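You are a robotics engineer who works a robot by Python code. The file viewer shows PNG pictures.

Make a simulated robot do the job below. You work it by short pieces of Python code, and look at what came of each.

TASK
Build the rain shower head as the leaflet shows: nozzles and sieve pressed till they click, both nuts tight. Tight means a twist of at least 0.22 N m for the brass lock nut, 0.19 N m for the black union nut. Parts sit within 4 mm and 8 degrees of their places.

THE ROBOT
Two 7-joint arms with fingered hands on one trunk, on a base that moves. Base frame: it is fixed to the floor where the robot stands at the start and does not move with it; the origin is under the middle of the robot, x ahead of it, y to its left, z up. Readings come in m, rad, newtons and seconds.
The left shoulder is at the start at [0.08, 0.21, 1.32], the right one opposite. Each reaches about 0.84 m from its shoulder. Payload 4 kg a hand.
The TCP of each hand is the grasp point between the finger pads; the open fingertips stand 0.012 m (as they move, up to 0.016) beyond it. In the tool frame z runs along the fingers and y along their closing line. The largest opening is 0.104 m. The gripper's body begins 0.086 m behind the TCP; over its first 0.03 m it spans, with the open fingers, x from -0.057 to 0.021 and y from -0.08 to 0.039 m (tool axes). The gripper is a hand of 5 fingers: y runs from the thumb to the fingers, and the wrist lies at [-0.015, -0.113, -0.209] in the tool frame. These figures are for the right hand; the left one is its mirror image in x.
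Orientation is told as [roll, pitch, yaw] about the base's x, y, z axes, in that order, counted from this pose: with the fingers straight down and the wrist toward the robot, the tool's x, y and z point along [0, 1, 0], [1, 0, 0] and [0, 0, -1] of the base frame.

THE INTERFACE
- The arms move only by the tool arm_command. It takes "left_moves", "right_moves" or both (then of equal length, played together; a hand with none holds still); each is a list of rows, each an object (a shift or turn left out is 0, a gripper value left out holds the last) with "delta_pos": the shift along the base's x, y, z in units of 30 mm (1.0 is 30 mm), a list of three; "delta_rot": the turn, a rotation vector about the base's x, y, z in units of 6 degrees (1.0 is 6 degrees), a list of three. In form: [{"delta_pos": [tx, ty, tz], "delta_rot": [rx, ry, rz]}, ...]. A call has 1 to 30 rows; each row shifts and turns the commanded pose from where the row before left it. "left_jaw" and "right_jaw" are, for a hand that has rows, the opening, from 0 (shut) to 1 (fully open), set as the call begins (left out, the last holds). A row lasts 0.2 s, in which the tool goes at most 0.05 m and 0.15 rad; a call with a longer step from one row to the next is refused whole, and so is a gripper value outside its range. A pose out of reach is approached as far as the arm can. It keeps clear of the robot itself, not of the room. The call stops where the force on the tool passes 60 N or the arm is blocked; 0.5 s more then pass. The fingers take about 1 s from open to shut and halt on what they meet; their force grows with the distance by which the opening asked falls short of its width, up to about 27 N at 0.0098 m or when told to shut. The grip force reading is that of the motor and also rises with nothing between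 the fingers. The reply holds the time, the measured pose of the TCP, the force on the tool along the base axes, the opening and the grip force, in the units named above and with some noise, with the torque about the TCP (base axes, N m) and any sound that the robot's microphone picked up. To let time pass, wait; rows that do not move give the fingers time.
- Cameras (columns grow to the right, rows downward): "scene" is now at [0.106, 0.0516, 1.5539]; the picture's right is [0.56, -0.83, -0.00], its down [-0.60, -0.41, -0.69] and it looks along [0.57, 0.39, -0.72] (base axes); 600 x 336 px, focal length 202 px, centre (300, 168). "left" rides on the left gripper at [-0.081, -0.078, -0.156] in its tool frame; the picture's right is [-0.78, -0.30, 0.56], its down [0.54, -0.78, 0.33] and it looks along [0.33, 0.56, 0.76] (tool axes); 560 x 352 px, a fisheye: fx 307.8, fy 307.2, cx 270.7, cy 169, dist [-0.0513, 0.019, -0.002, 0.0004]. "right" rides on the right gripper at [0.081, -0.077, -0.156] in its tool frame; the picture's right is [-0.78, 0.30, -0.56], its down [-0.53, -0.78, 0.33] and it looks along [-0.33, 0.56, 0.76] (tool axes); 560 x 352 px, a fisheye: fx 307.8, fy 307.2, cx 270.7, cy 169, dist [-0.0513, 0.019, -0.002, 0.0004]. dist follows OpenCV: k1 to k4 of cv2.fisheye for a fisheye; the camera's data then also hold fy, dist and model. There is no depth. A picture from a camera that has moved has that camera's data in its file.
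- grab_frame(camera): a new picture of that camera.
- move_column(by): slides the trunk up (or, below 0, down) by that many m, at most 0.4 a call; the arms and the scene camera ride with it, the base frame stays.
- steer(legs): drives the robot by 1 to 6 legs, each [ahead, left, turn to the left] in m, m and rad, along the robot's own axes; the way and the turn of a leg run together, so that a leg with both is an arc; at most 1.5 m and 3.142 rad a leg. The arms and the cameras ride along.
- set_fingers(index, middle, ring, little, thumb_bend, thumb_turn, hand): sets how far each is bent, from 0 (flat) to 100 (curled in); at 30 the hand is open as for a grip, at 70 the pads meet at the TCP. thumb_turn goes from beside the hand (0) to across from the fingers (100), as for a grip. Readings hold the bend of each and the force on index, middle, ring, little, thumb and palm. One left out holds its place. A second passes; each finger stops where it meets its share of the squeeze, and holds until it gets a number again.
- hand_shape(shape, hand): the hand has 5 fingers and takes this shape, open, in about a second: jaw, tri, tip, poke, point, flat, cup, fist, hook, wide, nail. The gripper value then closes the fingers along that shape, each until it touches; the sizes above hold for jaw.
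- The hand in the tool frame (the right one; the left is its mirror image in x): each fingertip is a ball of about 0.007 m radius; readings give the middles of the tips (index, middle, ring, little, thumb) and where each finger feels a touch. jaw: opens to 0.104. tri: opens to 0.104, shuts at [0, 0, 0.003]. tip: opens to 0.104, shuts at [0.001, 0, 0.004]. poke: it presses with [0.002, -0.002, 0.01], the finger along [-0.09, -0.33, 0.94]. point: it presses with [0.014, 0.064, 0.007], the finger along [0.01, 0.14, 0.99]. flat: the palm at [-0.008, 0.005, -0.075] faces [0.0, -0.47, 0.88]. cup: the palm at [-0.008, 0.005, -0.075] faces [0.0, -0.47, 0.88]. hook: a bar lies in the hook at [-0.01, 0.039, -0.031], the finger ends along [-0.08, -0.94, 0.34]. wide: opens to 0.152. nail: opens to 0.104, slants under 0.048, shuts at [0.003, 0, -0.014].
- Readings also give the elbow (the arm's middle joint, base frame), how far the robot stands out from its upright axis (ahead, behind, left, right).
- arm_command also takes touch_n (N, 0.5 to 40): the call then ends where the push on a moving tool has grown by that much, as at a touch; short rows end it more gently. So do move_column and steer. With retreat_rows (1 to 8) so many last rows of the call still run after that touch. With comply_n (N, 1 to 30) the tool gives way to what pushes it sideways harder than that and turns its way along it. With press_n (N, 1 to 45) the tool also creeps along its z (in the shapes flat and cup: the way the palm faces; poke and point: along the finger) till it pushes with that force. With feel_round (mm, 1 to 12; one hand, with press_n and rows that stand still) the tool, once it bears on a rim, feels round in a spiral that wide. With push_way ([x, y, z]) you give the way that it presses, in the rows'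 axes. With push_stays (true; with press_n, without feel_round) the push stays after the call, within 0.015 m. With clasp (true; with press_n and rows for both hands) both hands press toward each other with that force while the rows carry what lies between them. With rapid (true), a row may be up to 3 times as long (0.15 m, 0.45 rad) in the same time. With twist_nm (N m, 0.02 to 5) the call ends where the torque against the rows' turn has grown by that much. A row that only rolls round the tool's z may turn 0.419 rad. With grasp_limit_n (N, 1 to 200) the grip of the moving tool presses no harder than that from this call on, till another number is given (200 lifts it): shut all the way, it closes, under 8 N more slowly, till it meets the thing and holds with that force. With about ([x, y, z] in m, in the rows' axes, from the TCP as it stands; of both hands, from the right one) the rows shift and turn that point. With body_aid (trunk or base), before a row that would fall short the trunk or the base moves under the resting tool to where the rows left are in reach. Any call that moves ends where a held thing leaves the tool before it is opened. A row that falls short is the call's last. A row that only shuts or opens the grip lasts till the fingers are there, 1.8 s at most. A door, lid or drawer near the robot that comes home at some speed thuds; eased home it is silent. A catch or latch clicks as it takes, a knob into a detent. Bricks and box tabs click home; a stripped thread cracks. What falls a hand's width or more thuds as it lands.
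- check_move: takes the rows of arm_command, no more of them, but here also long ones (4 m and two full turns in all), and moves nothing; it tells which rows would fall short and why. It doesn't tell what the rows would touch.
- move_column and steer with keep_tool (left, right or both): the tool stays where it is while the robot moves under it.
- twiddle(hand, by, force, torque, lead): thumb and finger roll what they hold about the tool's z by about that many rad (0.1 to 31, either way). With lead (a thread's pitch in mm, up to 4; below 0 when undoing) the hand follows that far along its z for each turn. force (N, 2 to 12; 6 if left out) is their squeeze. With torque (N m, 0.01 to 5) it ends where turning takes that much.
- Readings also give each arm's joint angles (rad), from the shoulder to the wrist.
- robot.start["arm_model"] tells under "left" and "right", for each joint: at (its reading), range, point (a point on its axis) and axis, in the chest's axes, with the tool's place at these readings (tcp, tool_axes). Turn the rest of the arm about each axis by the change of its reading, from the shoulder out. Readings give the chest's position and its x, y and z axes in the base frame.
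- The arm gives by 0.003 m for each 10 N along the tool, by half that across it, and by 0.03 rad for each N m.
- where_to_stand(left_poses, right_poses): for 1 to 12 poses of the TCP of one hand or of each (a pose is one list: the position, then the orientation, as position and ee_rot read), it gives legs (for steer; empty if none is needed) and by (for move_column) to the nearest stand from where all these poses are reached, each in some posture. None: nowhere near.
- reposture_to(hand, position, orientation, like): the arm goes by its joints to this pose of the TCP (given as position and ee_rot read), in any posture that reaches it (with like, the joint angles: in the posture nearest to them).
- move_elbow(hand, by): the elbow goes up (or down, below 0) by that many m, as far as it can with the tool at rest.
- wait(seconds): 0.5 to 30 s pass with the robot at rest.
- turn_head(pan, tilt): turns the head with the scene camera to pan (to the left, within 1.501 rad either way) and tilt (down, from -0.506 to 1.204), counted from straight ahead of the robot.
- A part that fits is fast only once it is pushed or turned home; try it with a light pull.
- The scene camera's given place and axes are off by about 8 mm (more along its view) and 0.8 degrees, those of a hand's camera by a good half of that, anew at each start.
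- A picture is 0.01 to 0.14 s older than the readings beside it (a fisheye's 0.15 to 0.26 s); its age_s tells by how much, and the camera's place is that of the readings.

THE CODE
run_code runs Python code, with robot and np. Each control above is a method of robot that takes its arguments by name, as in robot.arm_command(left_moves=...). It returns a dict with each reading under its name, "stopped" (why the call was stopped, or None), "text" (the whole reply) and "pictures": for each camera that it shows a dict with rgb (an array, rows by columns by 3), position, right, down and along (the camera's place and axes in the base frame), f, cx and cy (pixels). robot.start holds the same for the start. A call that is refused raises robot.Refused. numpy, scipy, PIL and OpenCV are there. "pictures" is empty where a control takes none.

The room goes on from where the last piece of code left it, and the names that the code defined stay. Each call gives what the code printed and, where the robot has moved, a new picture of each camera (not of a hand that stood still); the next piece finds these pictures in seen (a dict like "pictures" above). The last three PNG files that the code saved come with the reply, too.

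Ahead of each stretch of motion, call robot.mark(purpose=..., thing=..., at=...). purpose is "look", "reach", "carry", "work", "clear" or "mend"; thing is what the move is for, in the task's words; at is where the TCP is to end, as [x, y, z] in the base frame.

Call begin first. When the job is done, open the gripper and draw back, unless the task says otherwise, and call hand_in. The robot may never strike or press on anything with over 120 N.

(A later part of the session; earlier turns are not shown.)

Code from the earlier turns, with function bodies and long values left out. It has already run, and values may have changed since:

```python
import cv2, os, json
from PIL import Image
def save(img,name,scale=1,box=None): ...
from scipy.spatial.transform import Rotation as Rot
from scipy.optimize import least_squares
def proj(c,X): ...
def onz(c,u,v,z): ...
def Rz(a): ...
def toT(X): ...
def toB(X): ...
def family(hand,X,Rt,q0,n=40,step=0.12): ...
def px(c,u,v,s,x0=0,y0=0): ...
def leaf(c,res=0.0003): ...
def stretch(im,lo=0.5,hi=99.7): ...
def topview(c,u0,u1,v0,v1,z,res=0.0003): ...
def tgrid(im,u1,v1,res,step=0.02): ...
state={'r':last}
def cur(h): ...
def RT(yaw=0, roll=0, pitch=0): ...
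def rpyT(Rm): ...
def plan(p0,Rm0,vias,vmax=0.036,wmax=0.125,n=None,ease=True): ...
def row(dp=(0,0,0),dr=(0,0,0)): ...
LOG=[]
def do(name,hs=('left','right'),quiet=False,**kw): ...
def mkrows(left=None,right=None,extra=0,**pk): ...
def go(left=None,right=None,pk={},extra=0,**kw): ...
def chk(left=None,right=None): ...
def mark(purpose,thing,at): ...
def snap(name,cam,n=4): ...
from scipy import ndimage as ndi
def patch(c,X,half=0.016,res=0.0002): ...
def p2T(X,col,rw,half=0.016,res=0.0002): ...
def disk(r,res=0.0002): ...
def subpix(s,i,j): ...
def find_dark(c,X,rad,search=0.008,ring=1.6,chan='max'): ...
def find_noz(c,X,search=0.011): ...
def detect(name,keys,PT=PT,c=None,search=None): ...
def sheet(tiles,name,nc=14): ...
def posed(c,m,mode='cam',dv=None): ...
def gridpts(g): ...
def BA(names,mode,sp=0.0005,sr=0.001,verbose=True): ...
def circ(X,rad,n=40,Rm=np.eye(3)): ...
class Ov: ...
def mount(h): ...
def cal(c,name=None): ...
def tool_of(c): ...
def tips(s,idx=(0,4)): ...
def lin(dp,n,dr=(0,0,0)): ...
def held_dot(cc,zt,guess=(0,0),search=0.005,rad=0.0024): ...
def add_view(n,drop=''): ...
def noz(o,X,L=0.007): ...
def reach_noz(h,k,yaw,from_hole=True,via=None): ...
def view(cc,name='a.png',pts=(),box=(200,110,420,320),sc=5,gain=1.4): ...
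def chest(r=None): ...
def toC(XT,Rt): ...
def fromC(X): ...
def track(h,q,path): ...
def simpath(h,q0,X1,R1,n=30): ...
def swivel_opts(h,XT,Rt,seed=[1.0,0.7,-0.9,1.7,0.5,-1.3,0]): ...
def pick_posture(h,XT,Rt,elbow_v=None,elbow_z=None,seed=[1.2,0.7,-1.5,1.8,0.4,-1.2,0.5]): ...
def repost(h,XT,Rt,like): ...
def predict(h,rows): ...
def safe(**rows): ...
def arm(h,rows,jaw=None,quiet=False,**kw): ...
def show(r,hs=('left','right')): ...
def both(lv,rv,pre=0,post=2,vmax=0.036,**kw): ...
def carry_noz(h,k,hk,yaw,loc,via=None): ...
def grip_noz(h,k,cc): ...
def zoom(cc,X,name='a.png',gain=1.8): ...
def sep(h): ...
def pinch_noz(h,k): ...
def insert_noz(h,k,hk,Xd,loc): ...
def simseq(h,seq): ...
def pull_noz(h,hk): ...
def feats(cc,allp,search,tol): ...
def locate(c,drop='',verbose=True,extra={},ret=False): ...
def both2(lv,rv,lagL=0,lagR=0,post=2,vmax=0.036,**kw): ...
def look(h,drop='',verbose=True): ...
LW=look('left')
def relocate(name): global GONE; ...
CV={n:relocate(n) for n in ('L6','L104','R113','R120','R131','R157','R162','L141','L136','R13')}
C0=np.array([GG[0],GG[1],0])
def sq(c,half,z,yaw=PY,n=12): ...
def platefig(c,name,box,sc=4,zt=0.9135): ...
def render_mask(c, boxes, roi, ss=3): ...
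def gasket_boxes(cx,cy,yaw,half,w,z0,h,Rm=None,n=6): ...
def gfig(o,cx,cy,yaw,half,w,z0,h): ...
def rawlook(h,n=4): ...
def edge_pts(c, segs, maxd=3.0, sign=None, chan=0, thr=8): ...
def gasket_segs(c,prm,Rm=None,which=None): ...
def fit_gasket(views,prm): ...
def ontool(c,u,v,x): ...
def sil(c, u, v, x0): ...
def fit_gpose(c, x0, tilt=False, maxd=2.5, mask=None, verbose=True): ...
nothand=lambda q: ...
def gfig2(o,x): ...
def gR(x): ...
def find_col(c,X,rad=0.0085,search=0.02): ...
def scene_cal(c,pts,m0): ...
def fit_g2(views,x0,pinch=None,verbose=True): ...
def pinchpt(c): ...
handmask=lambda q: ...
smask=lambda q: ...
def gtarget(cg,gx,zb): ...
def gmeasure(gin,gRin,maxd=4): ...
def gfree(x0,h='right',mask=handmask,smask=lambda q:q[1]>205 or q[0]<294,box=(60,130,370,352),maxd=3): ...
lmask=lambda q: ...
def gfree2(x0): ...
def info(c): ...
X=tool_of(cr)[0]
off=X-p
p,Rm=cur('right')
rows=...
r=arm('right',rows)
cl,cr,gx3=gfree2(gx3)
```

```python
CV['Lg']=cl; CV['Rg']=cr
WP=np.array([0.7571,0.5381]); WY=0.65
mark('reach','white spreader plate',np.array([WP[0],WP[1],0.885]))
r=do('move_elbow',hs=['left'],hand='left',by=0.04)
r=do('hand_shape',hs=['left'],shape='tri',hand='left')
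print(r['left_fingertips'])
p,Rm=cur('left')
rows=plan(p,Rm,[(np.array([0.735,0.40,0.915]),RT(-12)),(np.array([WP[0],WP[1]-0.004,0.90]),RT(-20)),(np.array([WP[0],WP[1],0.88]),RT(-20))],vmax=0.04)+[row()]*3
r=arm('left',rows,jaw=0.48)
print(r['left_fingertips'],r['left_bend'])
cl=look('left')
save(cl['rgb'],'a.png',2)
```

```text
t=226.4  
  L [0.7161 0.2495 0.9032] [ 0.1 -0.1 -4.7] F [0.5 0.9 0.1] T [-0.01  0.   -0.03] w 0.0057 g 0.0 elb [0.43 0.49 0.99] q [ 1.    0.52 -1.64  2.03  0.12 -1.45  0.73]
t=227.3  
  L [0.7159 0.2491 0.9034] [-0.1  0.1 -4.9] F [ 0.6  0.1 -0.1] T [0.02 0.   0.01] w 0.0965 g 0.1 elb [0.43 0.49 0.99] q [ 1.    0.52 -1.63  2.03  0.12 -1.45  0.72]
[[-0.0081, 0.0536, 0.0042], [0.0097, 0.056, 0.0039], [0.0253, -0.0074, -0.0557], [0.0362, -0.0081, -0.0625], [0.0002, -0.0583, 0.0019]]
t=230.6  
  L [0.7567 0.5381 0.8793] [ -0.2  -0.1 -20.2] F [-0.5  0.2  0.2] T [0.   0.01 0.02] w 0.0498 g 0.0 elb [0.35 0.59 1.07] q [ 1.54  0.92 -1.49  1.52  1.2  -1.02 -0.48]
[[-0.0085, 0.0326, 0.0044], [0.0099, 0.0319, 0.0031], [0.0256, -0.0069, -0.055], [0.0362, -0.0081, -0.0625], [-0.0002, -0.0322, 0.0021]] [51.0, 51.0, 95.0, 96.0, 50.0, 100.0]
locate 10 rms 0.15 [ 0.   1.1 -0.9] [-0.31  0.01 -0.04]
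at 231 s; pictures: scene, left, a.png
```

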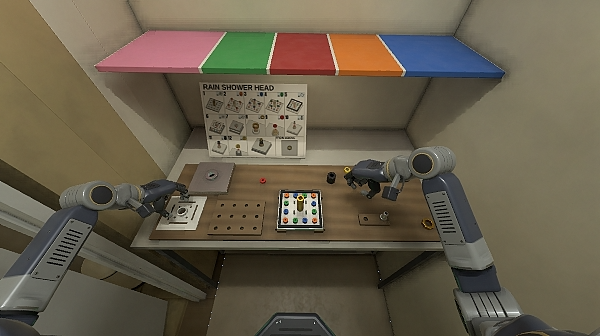

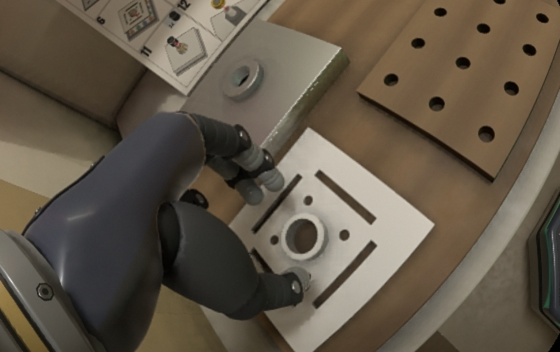

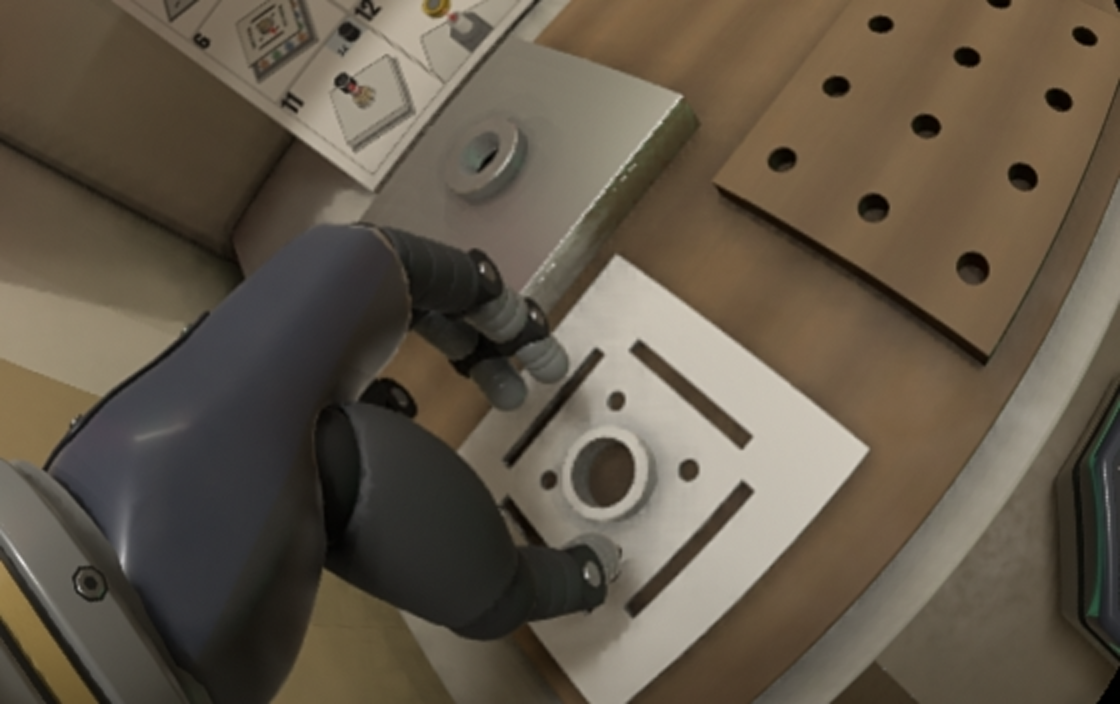

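```python
CV['Lw']=cl
def fitcircle(cs,X0,rad0,maxd=3.0,sign=None,fixz=None,arcs=None,thr=8,it=3,chan=0):
    """fit horizontal circle to image edges in several views"""
    x=np.array([X0[0],X0[1],X0[2],rad0],float)
    for k in range(it):
        obs=[]
        for ci,c in enumerate(cs):
            g=c['rgb'].astype(float); g=g.mean(2) if chan==0 else chan(g)
            for a in np.linspace(0,2*np.pi,72,endpoint=False):
                if arcs is not None and arcs[ci] is not None and not arcs[ci](np.degrees(a)): continue
                d=np.array([np.cos(a),np.sin(a),0])
                P0=np.ravel(proj(c,toB(x[:3]+x[3]*d))); P1=np.ravel(proj(c,toB(x[:3]+(x[3]+0.0005)*d)))
                t=np.ravel(proj(c,toB(x[:3]+x[3]*np.array([np.cos(a+.02),np.sin(a+.02),0]))))-P0
                n=np.array([t[1],-t[0]]); n/=np.linalg.norm(n)
                if n@(P1-P0)<0: n=-n
                ss=np.arange(-maxd-1,maxd+1.01,0.25)
                pr=ndi.map_coordinates(g,[P0[1]+ss*n[1],P0[0]+ss*n[0]],order=3,mode='nearest')
                gr=(pr[4:]-pr[:-4]); s2=ss[2:-2]
                gg=np.abs(gr) if sign is None else sign*gr
                i=np.argmax(gg)
                if gg[i]<thr or i==0 or i==len(gg)-1: continue
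                den=gg[i-1]-2*gg[i]+gg[i+1]; so=s2[i]+(0.25*0.5*(gg[i-1]-gg[i+1])/den if den<0 else 0)
                obs.append((c,a,P0+so*n,n))
        def res(y):
            z=y[2] if fixz is None else fixz
            out=[(np.ravel(proj(c,toB(np.array([y[0]+y[3]*np.cos(a),y[1]+y[3]*np.sin(a),z]))))-q)@n for c,a,q,n in obs]
            return np.array(out+[(y[2]-X0[2])*20])
        s=least_squares(res,x,loss='soft_l1',f_scale=0.3,x_scale=0.001); x=s.x
        if fixz is not None: x[2]=fixz
    return x,len(obs),np.median(np.abs(s.fun))
H=[]
for sx,sy in [(1,-1),(-1,-1),(1,1)]:
    X=np.array([WP[0]+0.02*sx,WP[1]+0.02*sy,0.8345])
    cs=[cl]+([LW] if (sx,sy)!=(1,1) else [])
    x,n,m=fitcircle([cl],X,0.0036,sign=1,fixz=0.8348,maxd=2); print(x,n,m); H.append(x[:2])
H=np.array(H); WP=(H[1]+H[2])/2; d=H[0]-H[1]; d2=H[2]-H[0]
print(WP,np.degrees(np.arctan2(d[1],d[0])),np.degrees(np.arctan2(-d2[0],d2[1])),np.linalg.norm(d),np.linalg.norm(d2))
o=Ov(cl,(255,185,365,290),9)
for z in (0.843,):
    o.line(circ(np.array([*WP,z]),0.017)); o.line(circ(np.array([*WP,z]),0.013))
o.line(circ(np.array([*WP,0.8348]),0.017),(255,0,0))
o.save('a.png')
print(fitcircle([cl],np.array([*WP,0.843]),0.013,sign=1,maxd=2))
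```

```text
[0.7774 0.518  0.8348 0.0037] 72 0.10113992306000588
[0.7374 0.5177 0.8348 0.0038] 72 0.05971697170336203
[0.7769 0.5579 0.8348 0.0037] 72 0.10718439221626391
[0.7572 0.5378] 0.5022590883104645 0.6652468001460456 0.03993670626597498 0.039828703629432964
(array([0.7578, 0.5383, 0.843 , 0.0126]), 72, np.float64(0.1283259213177167))
at 231 s; pictures: a.png
```

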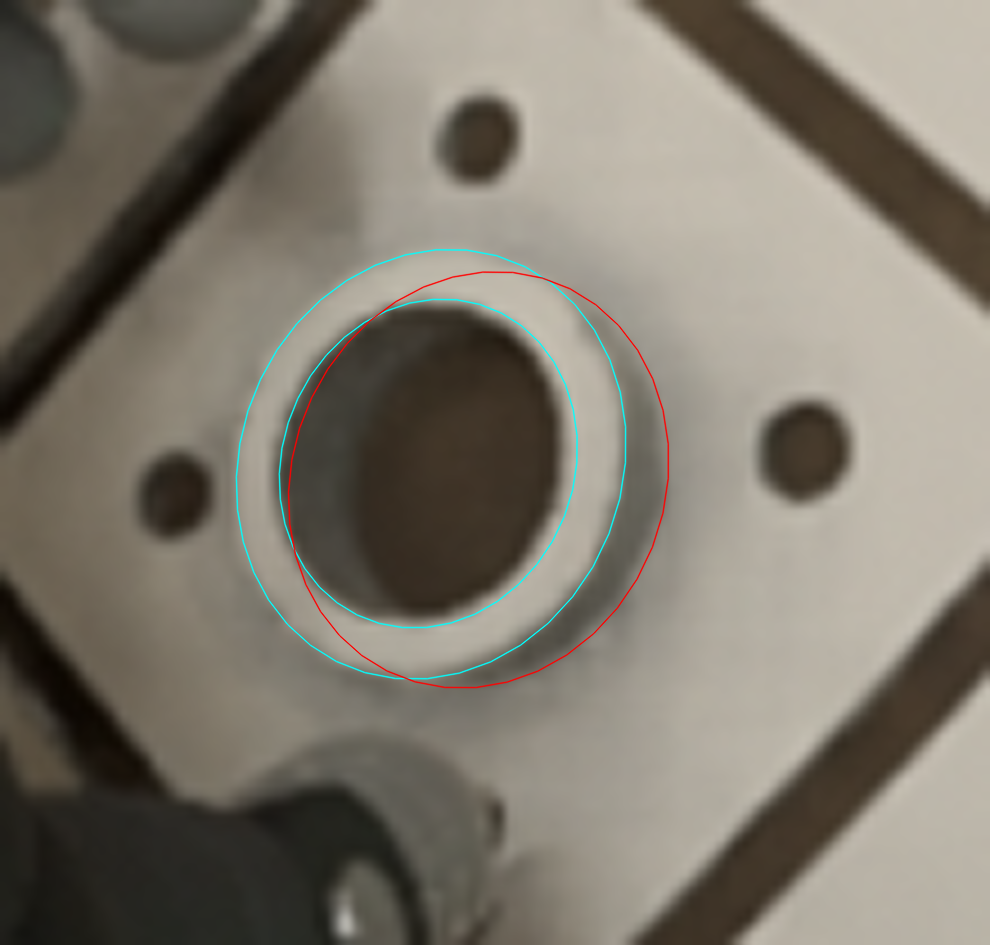

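```python
WY=0.58
p,Rm=cur('left'); off=tool_of(cl)[0]-p
print(off)
mark('reach','white spreader plate',np.array([WP[0],WP[1],0.846]))
RW=RT(WY-1.0)
rows=plan(p,Rm,[(np.array([WP[0]-0.0008,WP[1]-0.0003,0.852])-off,RW)],vmax=0.012)+[row()]*3
r=arm('left',rows,jaw=0.43)
cl=look('left'); X,Rc=tool_of(cl); print(X,rpyT(Rc),r['left_fingertips'])
o=Ov(cl,(220,130,400,300),5); o.line(circ(np.array([*WP,0.8443]),0.017)); o.save('a.png')
```

```text
[ 0.      0.0011 -0.0009]
t=232.1  
  L [0.7573 0.5381 0.8552] [ 0.2 -0.2 -0.3] F [0.4 0.4 0.5] T [ 0.04  0.01 -0.01] w 0.0451 g 0.1 elb [0.34 0.56 1.04] q [ 1.59  0.79 -1.56  1.61  0.79 -0.96 -0.01]
locate 6 rms 0.25 [-0.5  0.4 -0.6] [-0.26 -0.05 -0.15]
[0.7567 0.5385 0.8546] [-0.0916 -0.228  -0.4379] [[-0.0091, 0.0293, 0.0039], [0.0095, 0.0288, 0.0028], [0.0256, -0.0069, -0.055], [0.0363, -0.0088, -0.061], [-0.0008, -0.0293, 0.003]]
at 232 s; pictures: scene, left, a.png
```

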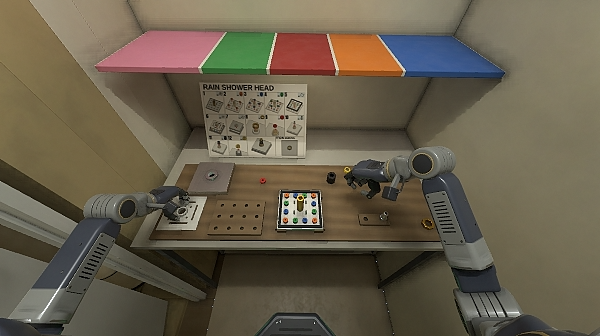

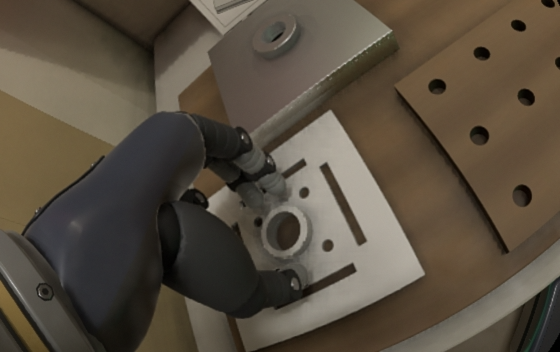

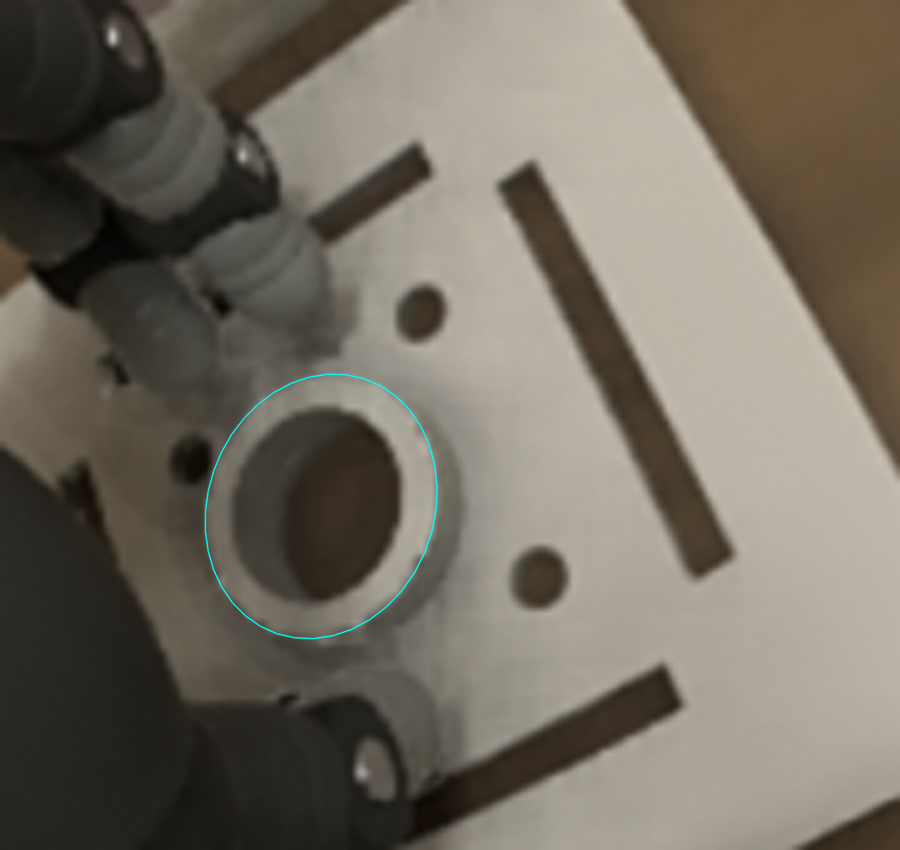

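```python
r=arm('left',lin((0,-0.0007,-0.0095),5)+[row()]*2,touch_n=2.0)
print(r['stopped'],r['left_finger forces'],r['left_touch'],r['left_fingertips'])
```

```text
t=233.8 STOP: stopped in row 6 (left hand): the force on the tool changed by as much as was asked; the commanded pose now lies on the row's line, as far along as the tool got 
  L [0.7568 0.5365 0.848 ] [ 0.2 -0.1 -0.3] F [-0.1 -0.9 -0.4] T [ 0.01 -0.   -0.01] w 0.0451 g 0.0 elb [0.34 0.56 1.04] q [ 1.6   0.78 -1.57  1.6   0.78 -0.95 -0.02]
Traceback (most recent call last):
  File "code102", line 2, in <module>
    print(r['stopped'],r['left_finger forces'],r['left_touch'],r['left_fingertips'])
                                               ~^^^^^^^^^^^^^^
KeyError: 'left_touch'
at 234 s; pictures: scene, left
```

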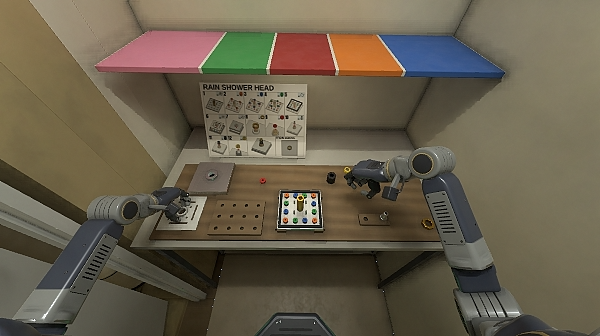

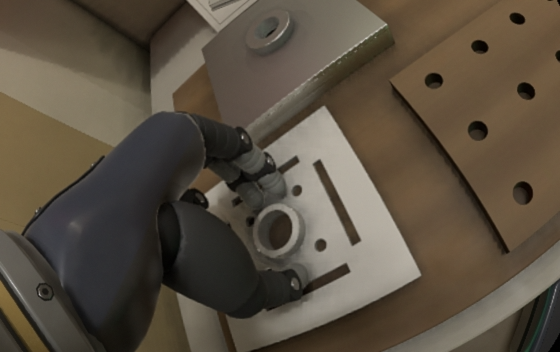

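```python
def gray(c,chan=None):
    g=c['rgb'].astype(float)
    return g.mean(2) if chan is None else chan(g)
def mcirc(ctr,rad,sign,n=36,a0=0,a1=360):
    out=[]
    for a in np.radians(np.linspace(a0,a1,n,endpoint=False)):
        d=np.array([np.cos(a),np.sin(a),0]); out.append((np.array(ctr,float)+rad*d,np.array([-d[1],d[0],0]),d,sign))
    return out
def mline(a,b,nrm,sign,n=16,m=0.06):
    a=np.array(a,float);b=np.array(b,float);t=(b-a)/np.linalg.norm(b-a)
    return [(a+(b-a)*s,t,np.array(nrm,float),sign) for s in np.linspace(m,1-m,n)]
def Rxyz(x): return Rot.from_euler('xyz',[x[4],x[5],x[3]]).as_matrix()
def projN(c,X):
    return np.array([np.ravel(proj(c,toB(x))) for x in X])
def medges(c,model,x,maxd=2.5,thr=10,mask=None,chan=None):
    g=gray(c,chan); Rm=Rxyz(x); obs=[]
    ss=np.arange(-maxd-0.75,maxd+0.76,0.25)
    gs=ndi.spline_filter(g,3)
    for P_,t_,n_,sign in model:
        W=x[:3]+Rm@P_
        P0,Pt,Pn=projN(c,[W,W+Rm@t_*0.0005,W+Rm@n_*0.0005])
        if not(4<P0[0]<g.shape[1]-5 and 4<P0[1]<g.shape[0]-5): continue
        if mask is not None and not mask[int(P0[1]+.5),int(P0[0]+.5)]: continue
        t=Pt-P0; n=np.array([t[1],-t[0]]); n/=np.linalg.norm(n)
        if n@(Pn-P0)<0: n=-n
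        pr=ndi.map_coordinates(gs,[P0[1]+ss*n[1],P0[0]+ss*n[0]],order=3,mode='nearest',prefilter=False)
        gr=pr[4:]-pr[:-4]; s2=ss[2:-2]; gg=np.abs(gr) if sign==0 else sign*gr
        i=np.argmax(gg)
        if gg[i]<thr or i==0 or i==len(gg)-1: continue
        den=gg[i-1]-2*gg[i]+gg[i+1]; so=s2[i]+(0.125*(gg[i-1]-gg[i+1])/den if den<0 else 0)
        obs.append((c,P_,P0+so*n,n))
    return obs
def mfit(cs,model,x0,free=(0,1,2,3,4,5),maxds=(4,2.5,1.5),masks=None,thr=10,chan=None,prior=None,verbose=True):
    x=np.array(x0,float); free=list(free)
    for md in maxds:
        obs=[]
        for i,c in enumerate(cs):
            mo=model[i] if isinstance(model,dict) else model
            obs+=medges(c,mo,x,md,thr,None if masks is None else masks[i],chan)
        def res(y):
            xx=x.copy(); xx[free]=y; Rm=Rxyz(xx)
            out=[(np.ravel(proj(c,toB(xx[:3]+Rm@P_)))-q)@n for c,P_,q,n in obs]
            if prior is not None: out+=list((xx-np.array(x0))*np.array(prior))
            return np.array(out)
        s=least_squares(res,x[free],loss='cauchy',f_scale=0.4,x_scale=np.array([.001,.001,.001,.01,.01,.01])[free]); x[free]=s.x
    if verbose: print('mfit n',len(obs),'med %.2f'%np.median(np.abs(s.fun)),np.round(x[:3],4),np.round(np.degrees(x[3:]),2))
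    state['obs']=obs
    return x
def mdraw(c,model,x,box,sc,name,gain=1,extra=None):
    im=Image.fromarray(np.clip(c['rgb'].astype(float)*gain,0,255).astype(np.uint8)).crop(box).resize(((box[2]-box[0])*sc,(box[3]-box[1])*sc),Image.BICUBIC); a=np.array(im)
    sets=[(model,x,(0,255,255))]+([] if extra is None else extra)
    for mo,xx,col in sets:
        Rm=Rxyz(xx)
        for q in projN(c,[xx[:3]+Rm@m[0] for m in mo]):
            cv2.circle(a,(int((q[0]+.5-box[0])*sc),int((q[1]+.5-box[1])*sc)),1,col,-1)
    Image.fromarray(a).save(name)
def wmodel(a=0.0645):
    m=[]
    for k in range(4):
        Q=Rz(k*np.pi/2)
        m+=mline(Q@[a,-a,0],Q@[a,a,0],Q@[1,0,0],-1,24)
        m+=mcirc(Q@[0.02,0.02,0],0.0037,1,12)
        m+=mline(Q@[0.043,-0.03,0],Q@[0.043,0.03,0],Q@[1,0,0],1,10)+mline(Q@[0.037,-0.03,0],Q@[0.037,0.03,0],Q@[-1,0,0],1,10)
    m+=mcirc([0,0,0.0095],0.0126,1,36)
    return m
WM=wmodel()
xw=mfit([CV['Lw']],WM,[*WP,0.8348,np.radians(WY),0,0])
mark('reach','white spreader plate',np.array([WP[0],WP[1],0.847]))
r=arm('left',[row()]*2,press_n=2)
r=arm('left',[row()]*3,jaw=0.0,press_n=2,grasp_limit_n=14)
print(r['left_finger forces'],r.get('left_touch'),r['left_fingertips'])
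cl=look('left')
xw=mfit([cl],WM,xw)
mdraw(cl,WM,xw,(190,90,440,352),4,'a.png')
X,Rc=tool_of(cl); print(X,Rc.T@(xw[:3]-X))
```

```text
mfit n 213 med 0.17 [0.7578 0.5381 0.8336] [ 0.55 -0.04 -0.32]
t=234.4  
  L [0.7567 0.536  0.8477] [ 0.2 -0.2 -0.3] F [0.1 0.8 3. ] T [-0.02  0.1   0.01] w 0.0451 g 0.0 elb [0.34 0.56 1.03] q [ 1.6   0.77 -1.57  1.6   0.78 -0.94 -0.02]
t=235.5  
  L [0.755  0.5352 0.8486] [ 0.2 -0.1 -0.3] F [-1.  -0.1  3.6] T [-0.03  0.1  -0.03] w 0.0314 g 0.1 elb [0.34 0.57 1.04] q [ 1.6   0.78 -1.57  1.6   0.78 -0.95 -0.02]
[0.1, 0.0, 0.0, 0.0, 3.6, 0.0] [None, None, None, None, [-0.0025, -0.0254, 0.0123]] [[-0.0093, 0.0226, 0.0045], [0.0094, 0.025, 0.0041], [0.0256, -0.0069, -0.055], [0.0363, -0.0088, -0.061], [-0.0001, -0.0215, 0.0029]]
locate 6 rms 0.30 [ 1.3  1.5 -0.8] [-0.24 -0.06 -0.16]
mfit n 191 med 0.18 [0.7574 0.5386 0.8343] [ 0.56  0.05 -0.33]
[0.7563 0.5367 0.8478] [0.0019 0.0011 0.0135]
at 236 s; pictures: scene, left, a.png
```

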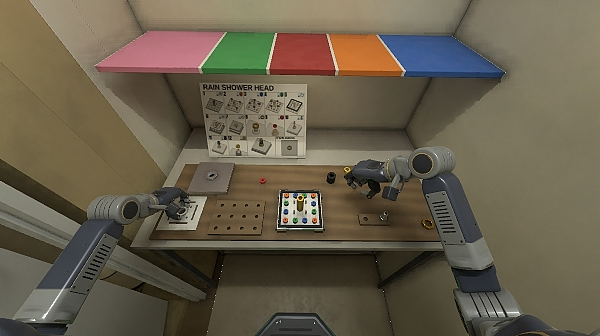

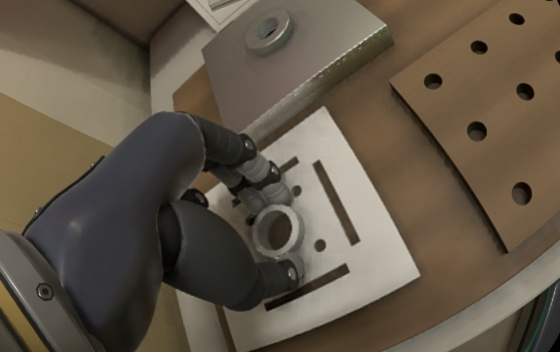

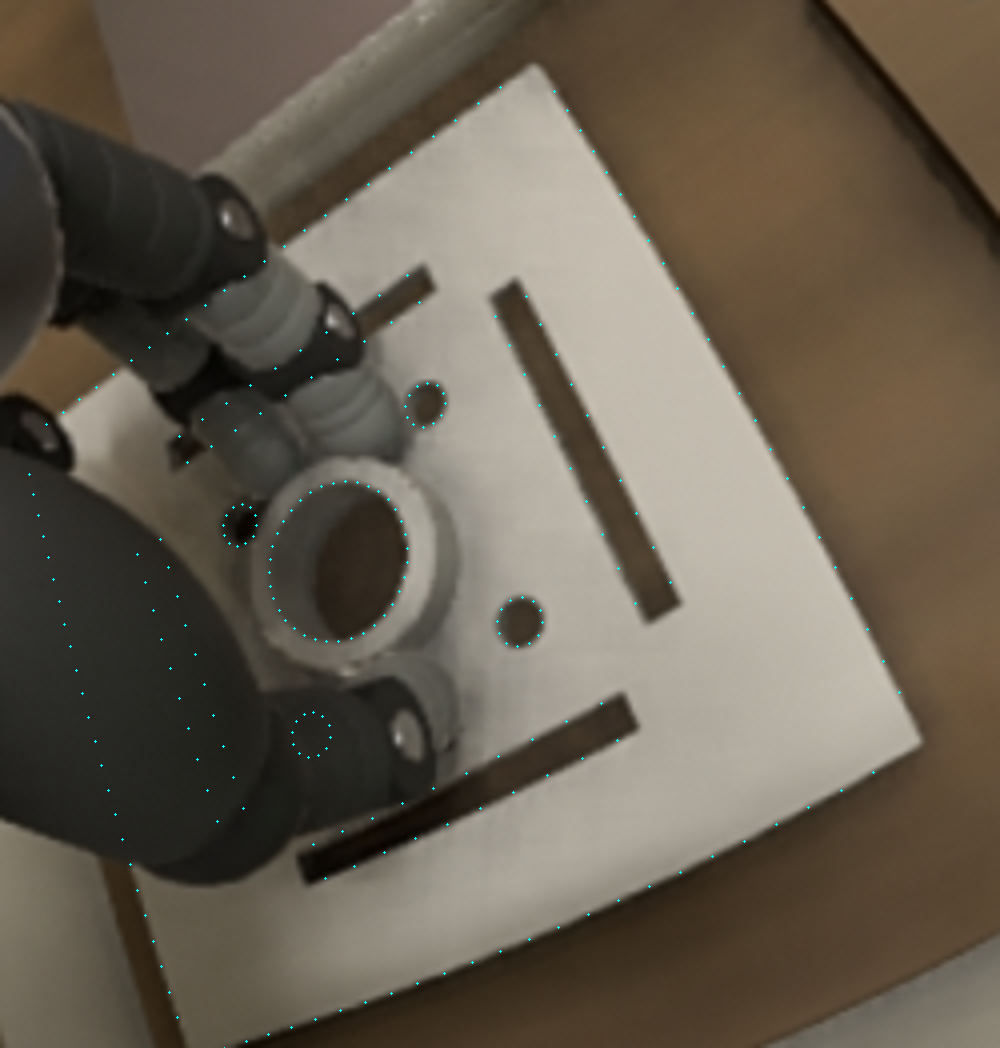

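```python
r=arm('left',[row()]*4,jaw=0.0)
print(r['left_finger forces'],r.get('left_touch'),r['left_fingertips'],r['left_bend'])
```

```text
t=236.8  
  L [0.7548 0.5352 0.8482] [ 0.2 -0.1 -0.3] F [-2.2 -1.   1.8] T [-0.02  0.03  0.02] w 0.0281 g 13.9 elb [0.34 0.56 1.03] q [ 1.6   0.77 -1.57  1.6   0.78 -0.95 -0.02]
[4.8, 6.1, 0.0, 0.0, 14.0, 0.0] [[-0.0064, 0.018, 0.0043], [0.0087, 0.0188, 0.0031], None, None, [-0.0001, -0.0146, 0.0039]] [[-0.0093, 0.0208, 0.0048], [0.0088, 0.0241, 0.0032], [0.0255, -0.0073, -0.0629], [0.0356, -0.0077, -0.0689], [0.0005, -0.0184, 0.0031]] [59.0, 58.0, 100.0, 100.0, 61.0, 100.0]
at 237 s; pictures: scene
```

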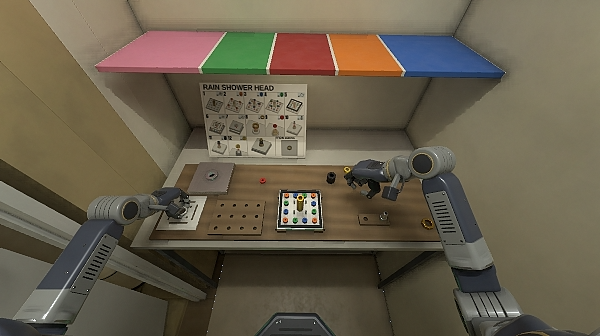

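```python
mark('carry','white spreader plate',np.array([C0[0],C0[1],0.872]))
r=arm('left',[row((0,0,0.004)),row((0,0,0.006)),row((0,0,0.008)),row((0,0,0.008))]+[row()]*2)
print(r['left_finger forces'],r.get('left_touch'),r['left_mean force'])
cl=rawlook('left'); X,Rc=tool_of(cl)
x0=xw.copy(); x0[:3]=X+Rc@np.array([0.0019,0.003,0.0135])
xw=mfit([cl],WM,x0,maxds=(6,4,2.5,1.5))
mdraw(cl,WM,xw,(190,90,440,352),4,'a.png')
WIN=Rc.T@(xw[:3]-X); WINR=Rc.T@Rxyz(xw); print(X,rpyT(Rc),WIN)
```

```text
t=238.1  
  L [0.7552 0.5357 0.8718] [ 0.2 -0.2 -0.3] F [-0.2  0.6 -1.1] T [-0.01  0.03 -0.01] w 0.028 g 13.8 elb [0.34 0.57 1.05] q [ 1.59  0.8  -1.53  1.66  0.8  -1.01  0.01]
[4.9, 6.7, 0.0, 0.1, 11.6, 0.0] [[-0.0057, 0.0183, 0.0037], [0.0087, 0.02, 0.0028], None, None, [0.0002, -0.0126, 0.0028]] [0.05, 0.46, -0.47]
mfit n 168 med 0.18 [0.7579 0.5381 0.8586] [-0.23 -0.03 -0.33]
[0.7552 0.5357 0.8718] [ 0.1719 -0.1719 -0.2865] [0.0024 0.0027 0.0132]
at 238 s; pictures: scene, left, a.png
```

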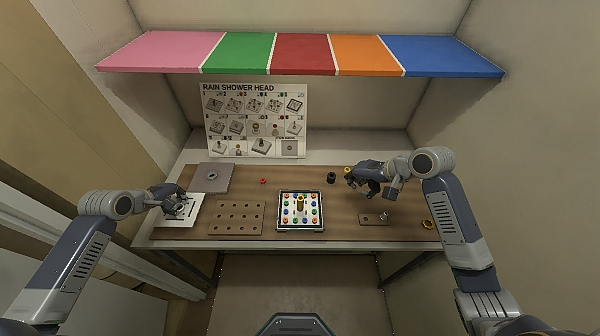

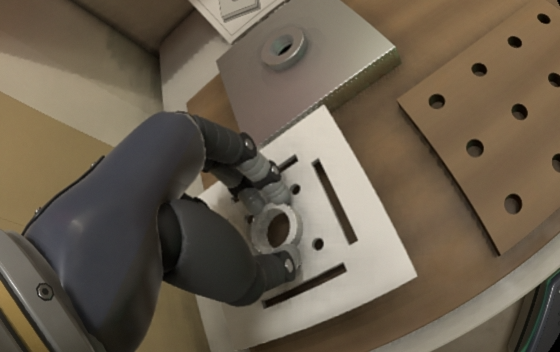

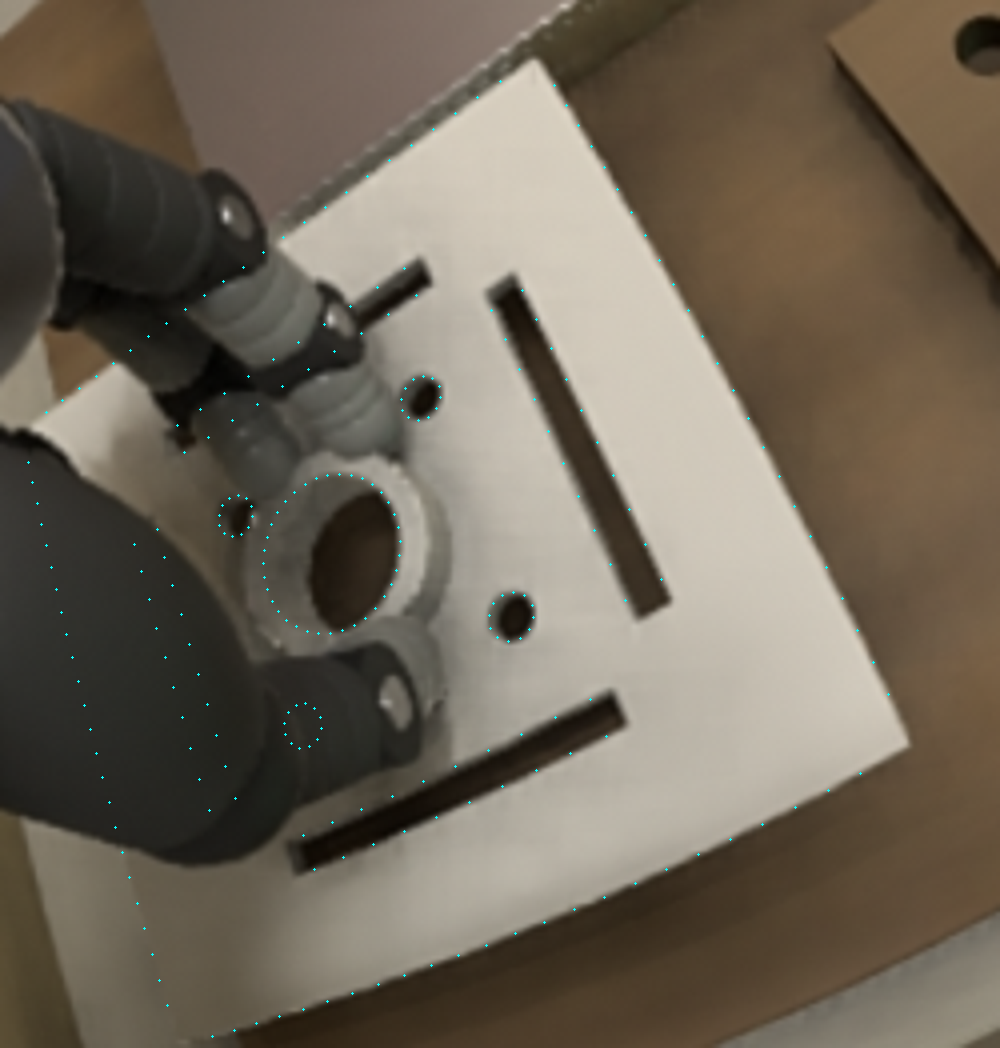

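```python
p,Rm=cur('left')
Rp=Rz(np.radians(0.77)-xw[3])@Rm
tgt=np.array([C0[0],C0[1],0.924])-Rp@WIN
tgt[:2]-=np.array([0.001,0.0003])
print(tgt)
rows=plan(p,Rm,[(np.array([0.757,0.49,0.915]),Rm),(np.array([0.765,0.30,0.945]),Rp),(tgt+[0,0.02,0.004],Rp),(tgt,Rp)],vmax=0.036)+[row()]*3
r=arm('left',rows)
cl=rawlook('left'); cr=rawlook('right')
save(cl['rgb'],'a.png',2); save(cr['rgb'],'b.png',4,(40,0,300,180))
```

```text
[0.7706 0.1312 0.9372]
t=240.7 STOP: stopped in row 11 (left hand): the held thing left the tool; the commanded pose is now the measured one 
  L [0.7708 0.2406 0.9468] [ 0.1 -0.1  0.7] F [ 0.7 -0.4 -0.2] T [-0.02 -0.04 -0.03] w 0.0097 g 0.2 elb [0.52 0.5  1.04] q [ 0.65  0.8  -1.38  1.89  0.3  -1.56  0.94]
at 241 s; pictures: scene, left, a.png, b.png
```

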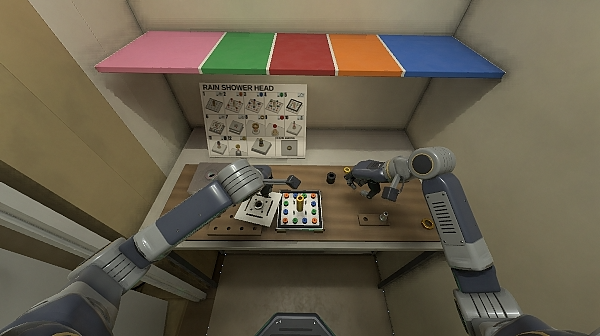

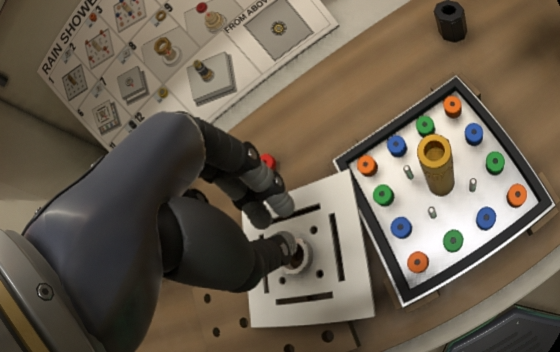

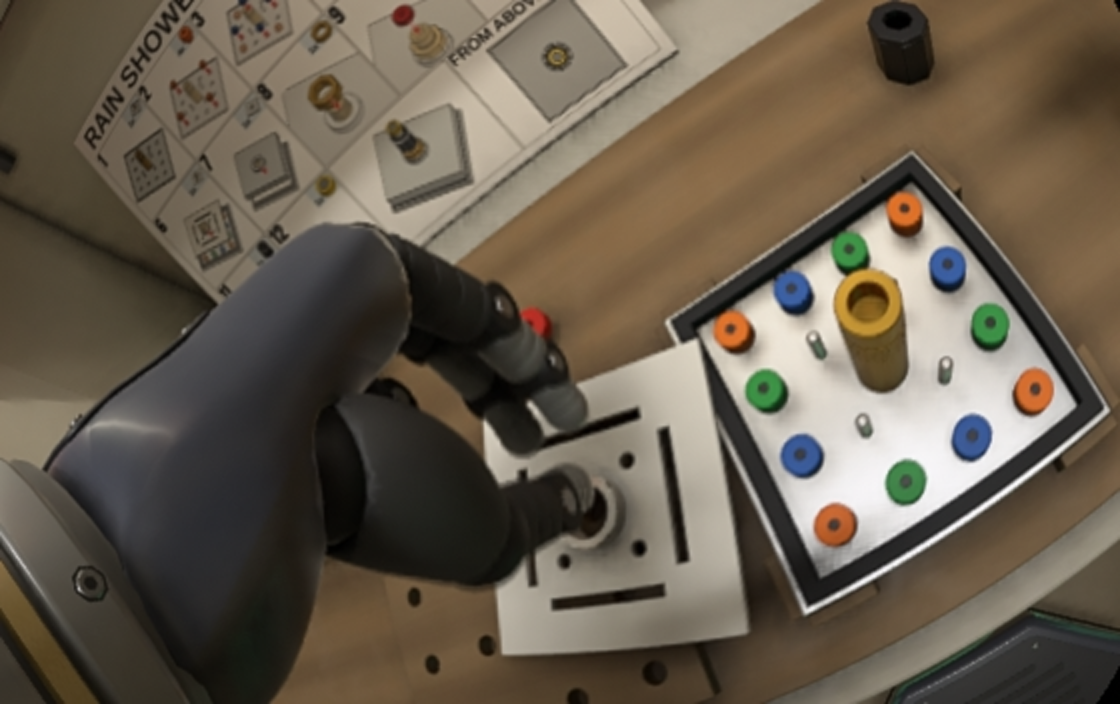

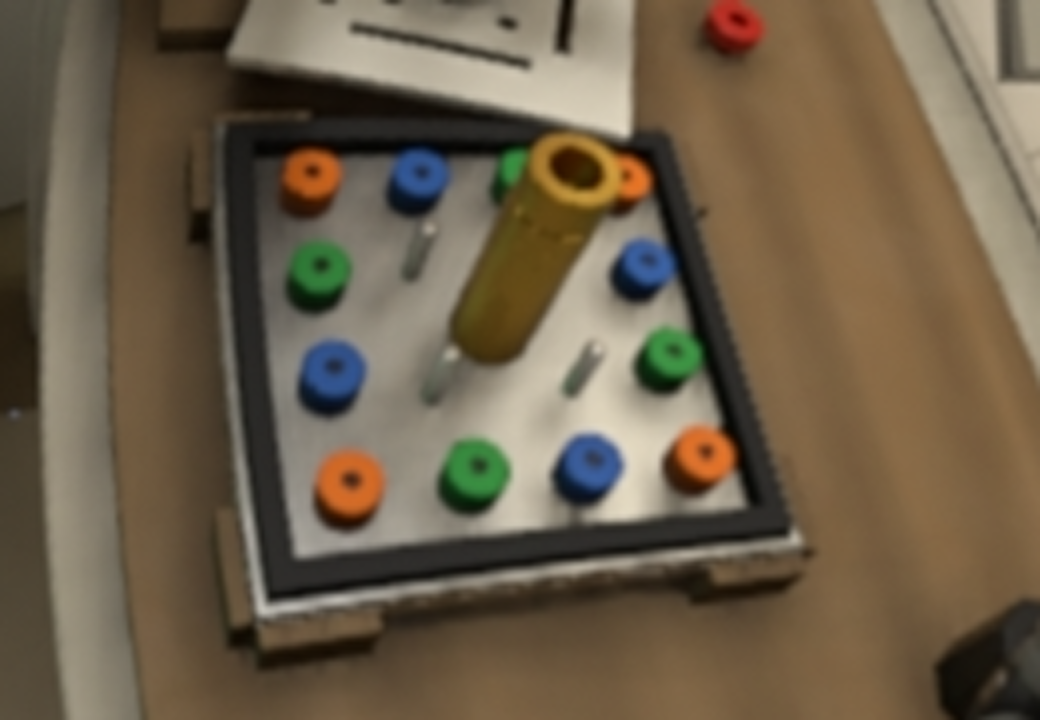

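```python
print([l for l in r['text'].split('\n') if 'heard' in l or 'sound' in l])
cl=look('left'); cr=look('right')
CV['Lfall']=cl; CV['Rfall']=cr
P4=[(699,339),(748,633),(502,655)]
for z in (0.845,0.85,0.856):
    print(z,[np.round(toT(onz(cl,u/2-0.25,v/2-0.25,z)),4) for u,v in P4])
print(len(LOG),type(LOG[-1]))
try:
    for e in LOG:
        rr=e if isinstance(e,dict) else [x for x in e if isinstance(x,dict)][-1]
        if rr.get('right_shape')=='nail': print(rr['right_grip_width'],rr['right_fingertips'][0],rr['right_fingertips'][1],rr['right_fingertips'][4],rr.get('right_touch'))
except Exception as ex: print(ex, LOG[-1])
```

```text
[]
locate 16 rms 0.29 [ 0.5 -0.4 -0.9] [0.16 0.04 0.03]
locate 12 rms 0.26 [ 1.3 -0.9  0. ] [0.02 0.01 0.01]
0.845 [array([0.8316, 0.1993, 0.845 ]), array([0.7014, 0.2327, 0.845 ]), array([0.7332, 0.3544, 0.845 ])]
0.85 [array([0.829 , 0.1985, 0.85  ]), array([0.7013, 0.2312, 0.85  ]), array([0.7325, 0.3505, 0.85  ])]
0.856 [array([0.8258, 0.1976, 0.856 ]), array([0.7013, 0.2295, 0.856 ]), array([0.7318, 0.3459, 0.856 ])]
138 <class 'tuple'>
0.1016 [-0.0003, 0.0579, 0.0028] [-0.0089, -0.0036, -0.0472] [0.0002, -0.0587, 0.002] None
0.0202 [0.0031, 0.0142, -0.0149] [-0.0087, -0.0033, -0.0497] [0.0017, -0.0179, -0.0162] None
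0.0199 [0.0028, 0.0173, -0.0142] [-0.0095, -0.0046, -0.0464] [0.0016, -0.018, -0.015] None
0.0202 [0.0028, 0.0173, -0.0142] [-0.0095, -0.0046, -0.0464] [0.0016, -0.018, -0.015] [[0.0059, 0.0141, -0.0069], None, None, None, [0.003, -0.0178, -0.0074]]
0.0068 [0.0044, 0.0054, -0.0155] [-0.0084, -0.0033, -0.0493] [0.002, -0.0144, -0.0164] [[0.0039, 0.0038, -0.01], None, None, None, [0.0037, -0.0076, -0.0157]]
0.0021 [0.004, 0.0053, -0.013] [-0.0089, -0.0024, -0.0591] [0.0029, -0.013, -0.0153] [[0.0018, 0.0008, -0.0095], None, None, None, [0.0012, -0.0074, -0.0124]]
0.0021 [0.0052, 0.0062, -0.013] [-0.0089, -0.0024, -0.0591] [0.0029, -0.013, -0.0153] [[0.0019, 0.0014, -0.0105], None, None, None, [0.0022, -0.0068, -0.0132]]
0.0021 [0.0054, 0.0065, -0.0142] [-0.0089, -0.0024, -0.0591] [0.0029, -0.013, -0.0153] [[0.002, 0.0014, -0.0101], None, None, None, [0.0019, -0.0069, -0.0132]]
0.0027 [0.0054, 0.0065, -0.0142] [-0.0089, -0.0024, -0.0591] [0.0023, -0.0126, -0.0142] [[0.0014, 0.0008, -0.0095], None, None, None, [0.0014, -0.0069, -0.0133]]
0.0027 [0.0054, 0.0065, -0.0142] [-0.0089, -0.0024, -0.0591] [0.0023, -0.0126, -0.0142] [[0.0025, 0.0007, -0.0088], None, None, None, [0.0021, -0.007, -0.0131]]
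0.0024 [0.0048, 0.0053, -0.014] [-0.0089, -0.0024, -0.0591] [0.0024, -0.0132, -0.015] [[0.0036, 0.0011, -0.0092], None, None, None, [0.0006, -0.0087, -0.013]]
0.0024 [0.0044, 0.006, -0.0144] [-0.0089, -0.0024, -0.0591] [0.0024, -0.0132, -0.015] [[0.0021, 0.0003, -0.0102], None, None, None, [0.001, -0.0085, -0.0129]]
0.0024 [0.0044, 0.006, -0.0144] [-0.0089, -0.0024, -0.0591] [0.0024, -0.0132, -0.015] [[0.0022, -0.0005, -0.0099], None, None, None, [0.0022, -0.0063, -0.0131]]
0.017 [0.0029, 0.015, -0.0128] [-0.0088, -0.0042, -0.0477] [0.0018, -0.0181, -0.0148] [None, None, None, None, [-0.0042, -0.0219, -0.0101]]
0.018 [0.0029, 0.015, -0.0128] [-0.0088, -0.0042, -0.0477] [0.0015, -0.0182, -0.0159] [None, None, None, None, [-0.0049, -0.022, -0.0102]]
0.0158 [0.0029, 0.015, -0.0128] [-0.0088, -0.0042, -0.0477] [0.0026, -0.0151, -0.0145] None
0.0158 [0.0029, 0.015, -0.0128] [-0.0088, -0.0042, -0.0477] [0.0026, -0.0151, -0.0145] None
0.0158 [0.0029, 0.015, -0.0128] [-0.0088, -0.0042, -0.0477] [0.0026, -0.0151, -0.0145] None
0.0158 [0.0029, 0.015, -0.0128] [-0.0088, -0.0042, -0.0477] [0.0026, -0.0151, -0.0145] None
0.0158 [0.0029, 0.015, -0.0128] [-0.0088, -0.0042, -0.0477] [0.0026, -0.0151, -0.0145] None
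0.0158 [0.0029, 0.015, -0.0128] [-0.0088, -0.0042, -0.0477] [0.0026, -0.0151, -0.0145] None
0.0158 [0.0029, 0.015, -0.0128] [-0.0088, -0.0042, -0.0477] [0.0026, -0.0151, -0.0145] None
0.0154 [0.0029, 0.015, -0.0128] [-0.0088, -0.0042, -0.0477] [0.0026, -0.0151, -0.0145] [None, None, None, None, [0.0074, -0.0126, -0.0078]]
0.0147 [0.0029, 0.015, -0.0128] [-0.0088, -0.0042, -0.0477] [0.0017, -0.016, -0.013] None
0.0147 [0.0029, 0.015, -0.0128] [-0.0088, -0.0042, -0.0477] [0.0017, -0.016, -0.013] None
0.0147 [0.0029, 0.015, -0.0128] [-0.0088, -0.0042, -0.0477] [0.0017, -0.016, -0.013] None
0.0147 [0.0029, 0.015, -0.0128] [-0.0088, -0.0042, -0.0477] [0.0017, -0.016, -0.013] None
0.0147 [0.0029, 0.015, -0.0128] [-0.0088, -0.0042, -0.0477] [0.0017, -0.016, -0.013] None
0.0147 [0.0029, 0.015, -0.0128] [-0.0088, -0.0042, -0.0477] [0.0017, -0.016, -0.013] None
0.0147 [0.0029, 0.015, -0.0128] [-0.0088, -0.0042, -0.0477] [0.0017, -0.016, -0.013] None
0.0147 [0.0029, 0.015, -0.0128] [-0.0088, -0.0042, -0.0477] [0.0017, -0.016, -0.013] None
0.0147 [0.0029, 0.015, -0.0128] [-0.0088, -0.0042, -0.0477] [0.0017, -0.016, -0.013] None
0.0147 [0.0029, 0.015, -0.0128] [-0.0088, -0.0042, -0.0477] [0.0017, -0.016, -0.013] None
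0.0147 [0.0029, 0.015, -0.0128] [-0.0088, -0.0042, -0.0477] [0.0017, -0.016, -0.013] None
at 241 s; pictures: none, as the robot has not moved
```

```python
FR=np.array([0.826,0.1976]); NR=np.array([0.7013,0.231]); NL=np.array([0.733,0.354])
ctr=(FR+NL)/2; d=FR-NR; y0=np.arctan2(d[1],d[0])
xw=mfit([cl],WM,[ctr[0],ctr[1],0.850,y0,-0.04,-0.04],maxds=(6,4,2.5,1.5))
xw=mfit([cl,cr],WM,xw,maxds=(2.5,1.5))
mdraw(cl,WM,xw,(220,150,400,340),5,'a.png'); mdraw(cr,WM,xw,(70,0,230,60),6,'b.png')
for sx,sy in [(1,1),(1,-1),(-1,-1),(-1,1)]: print(sx,sy,xw[:3]+Rxyz(xw)@np.array([0.0645*sx,0.0645*sy,0]))
cl,cr,g_=gfree2(gx3)
```

```text
mfit n 200 med 0.16 [0.7797 0.2756 0.8518] [-14.43  -4.19  -1.46]
mfit n 277 med 0.16 [0.7796 0.2754 0.8522] [-14.42  -4.43  -1.25]
1 1 [0.8582 0.3216 0.8487]
1 -1 [0.8259 0.1971 0.8586]
-1 -1 [0.701  0.2292 0.8558]
-1 1 [0.7333 0.3537 0.8458]
locate 16 rms 0.29 [ 0.5 -0.4 -0.8] [0.16 0.04 0.03]
locate 12 rms 0.26 [ 1.3 -0.9  0. ] [0.02 0.01 0.02]
[108, 96] med 0.18 [0.7729 0.1337 0.8482] [0.8743 0.6818 0.1379]
off [-0.0013 -0.0003  0.8482]
NL [-0.0015 -0.0004  0.8492]
NR [-0.0012 -0.0004  0.8475]
FL [-0.0015 -0.0001  0.8489]
FR [-0.0012 -0.0001  0.8472]
at 241 s; pictures: a.png, b.png
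```

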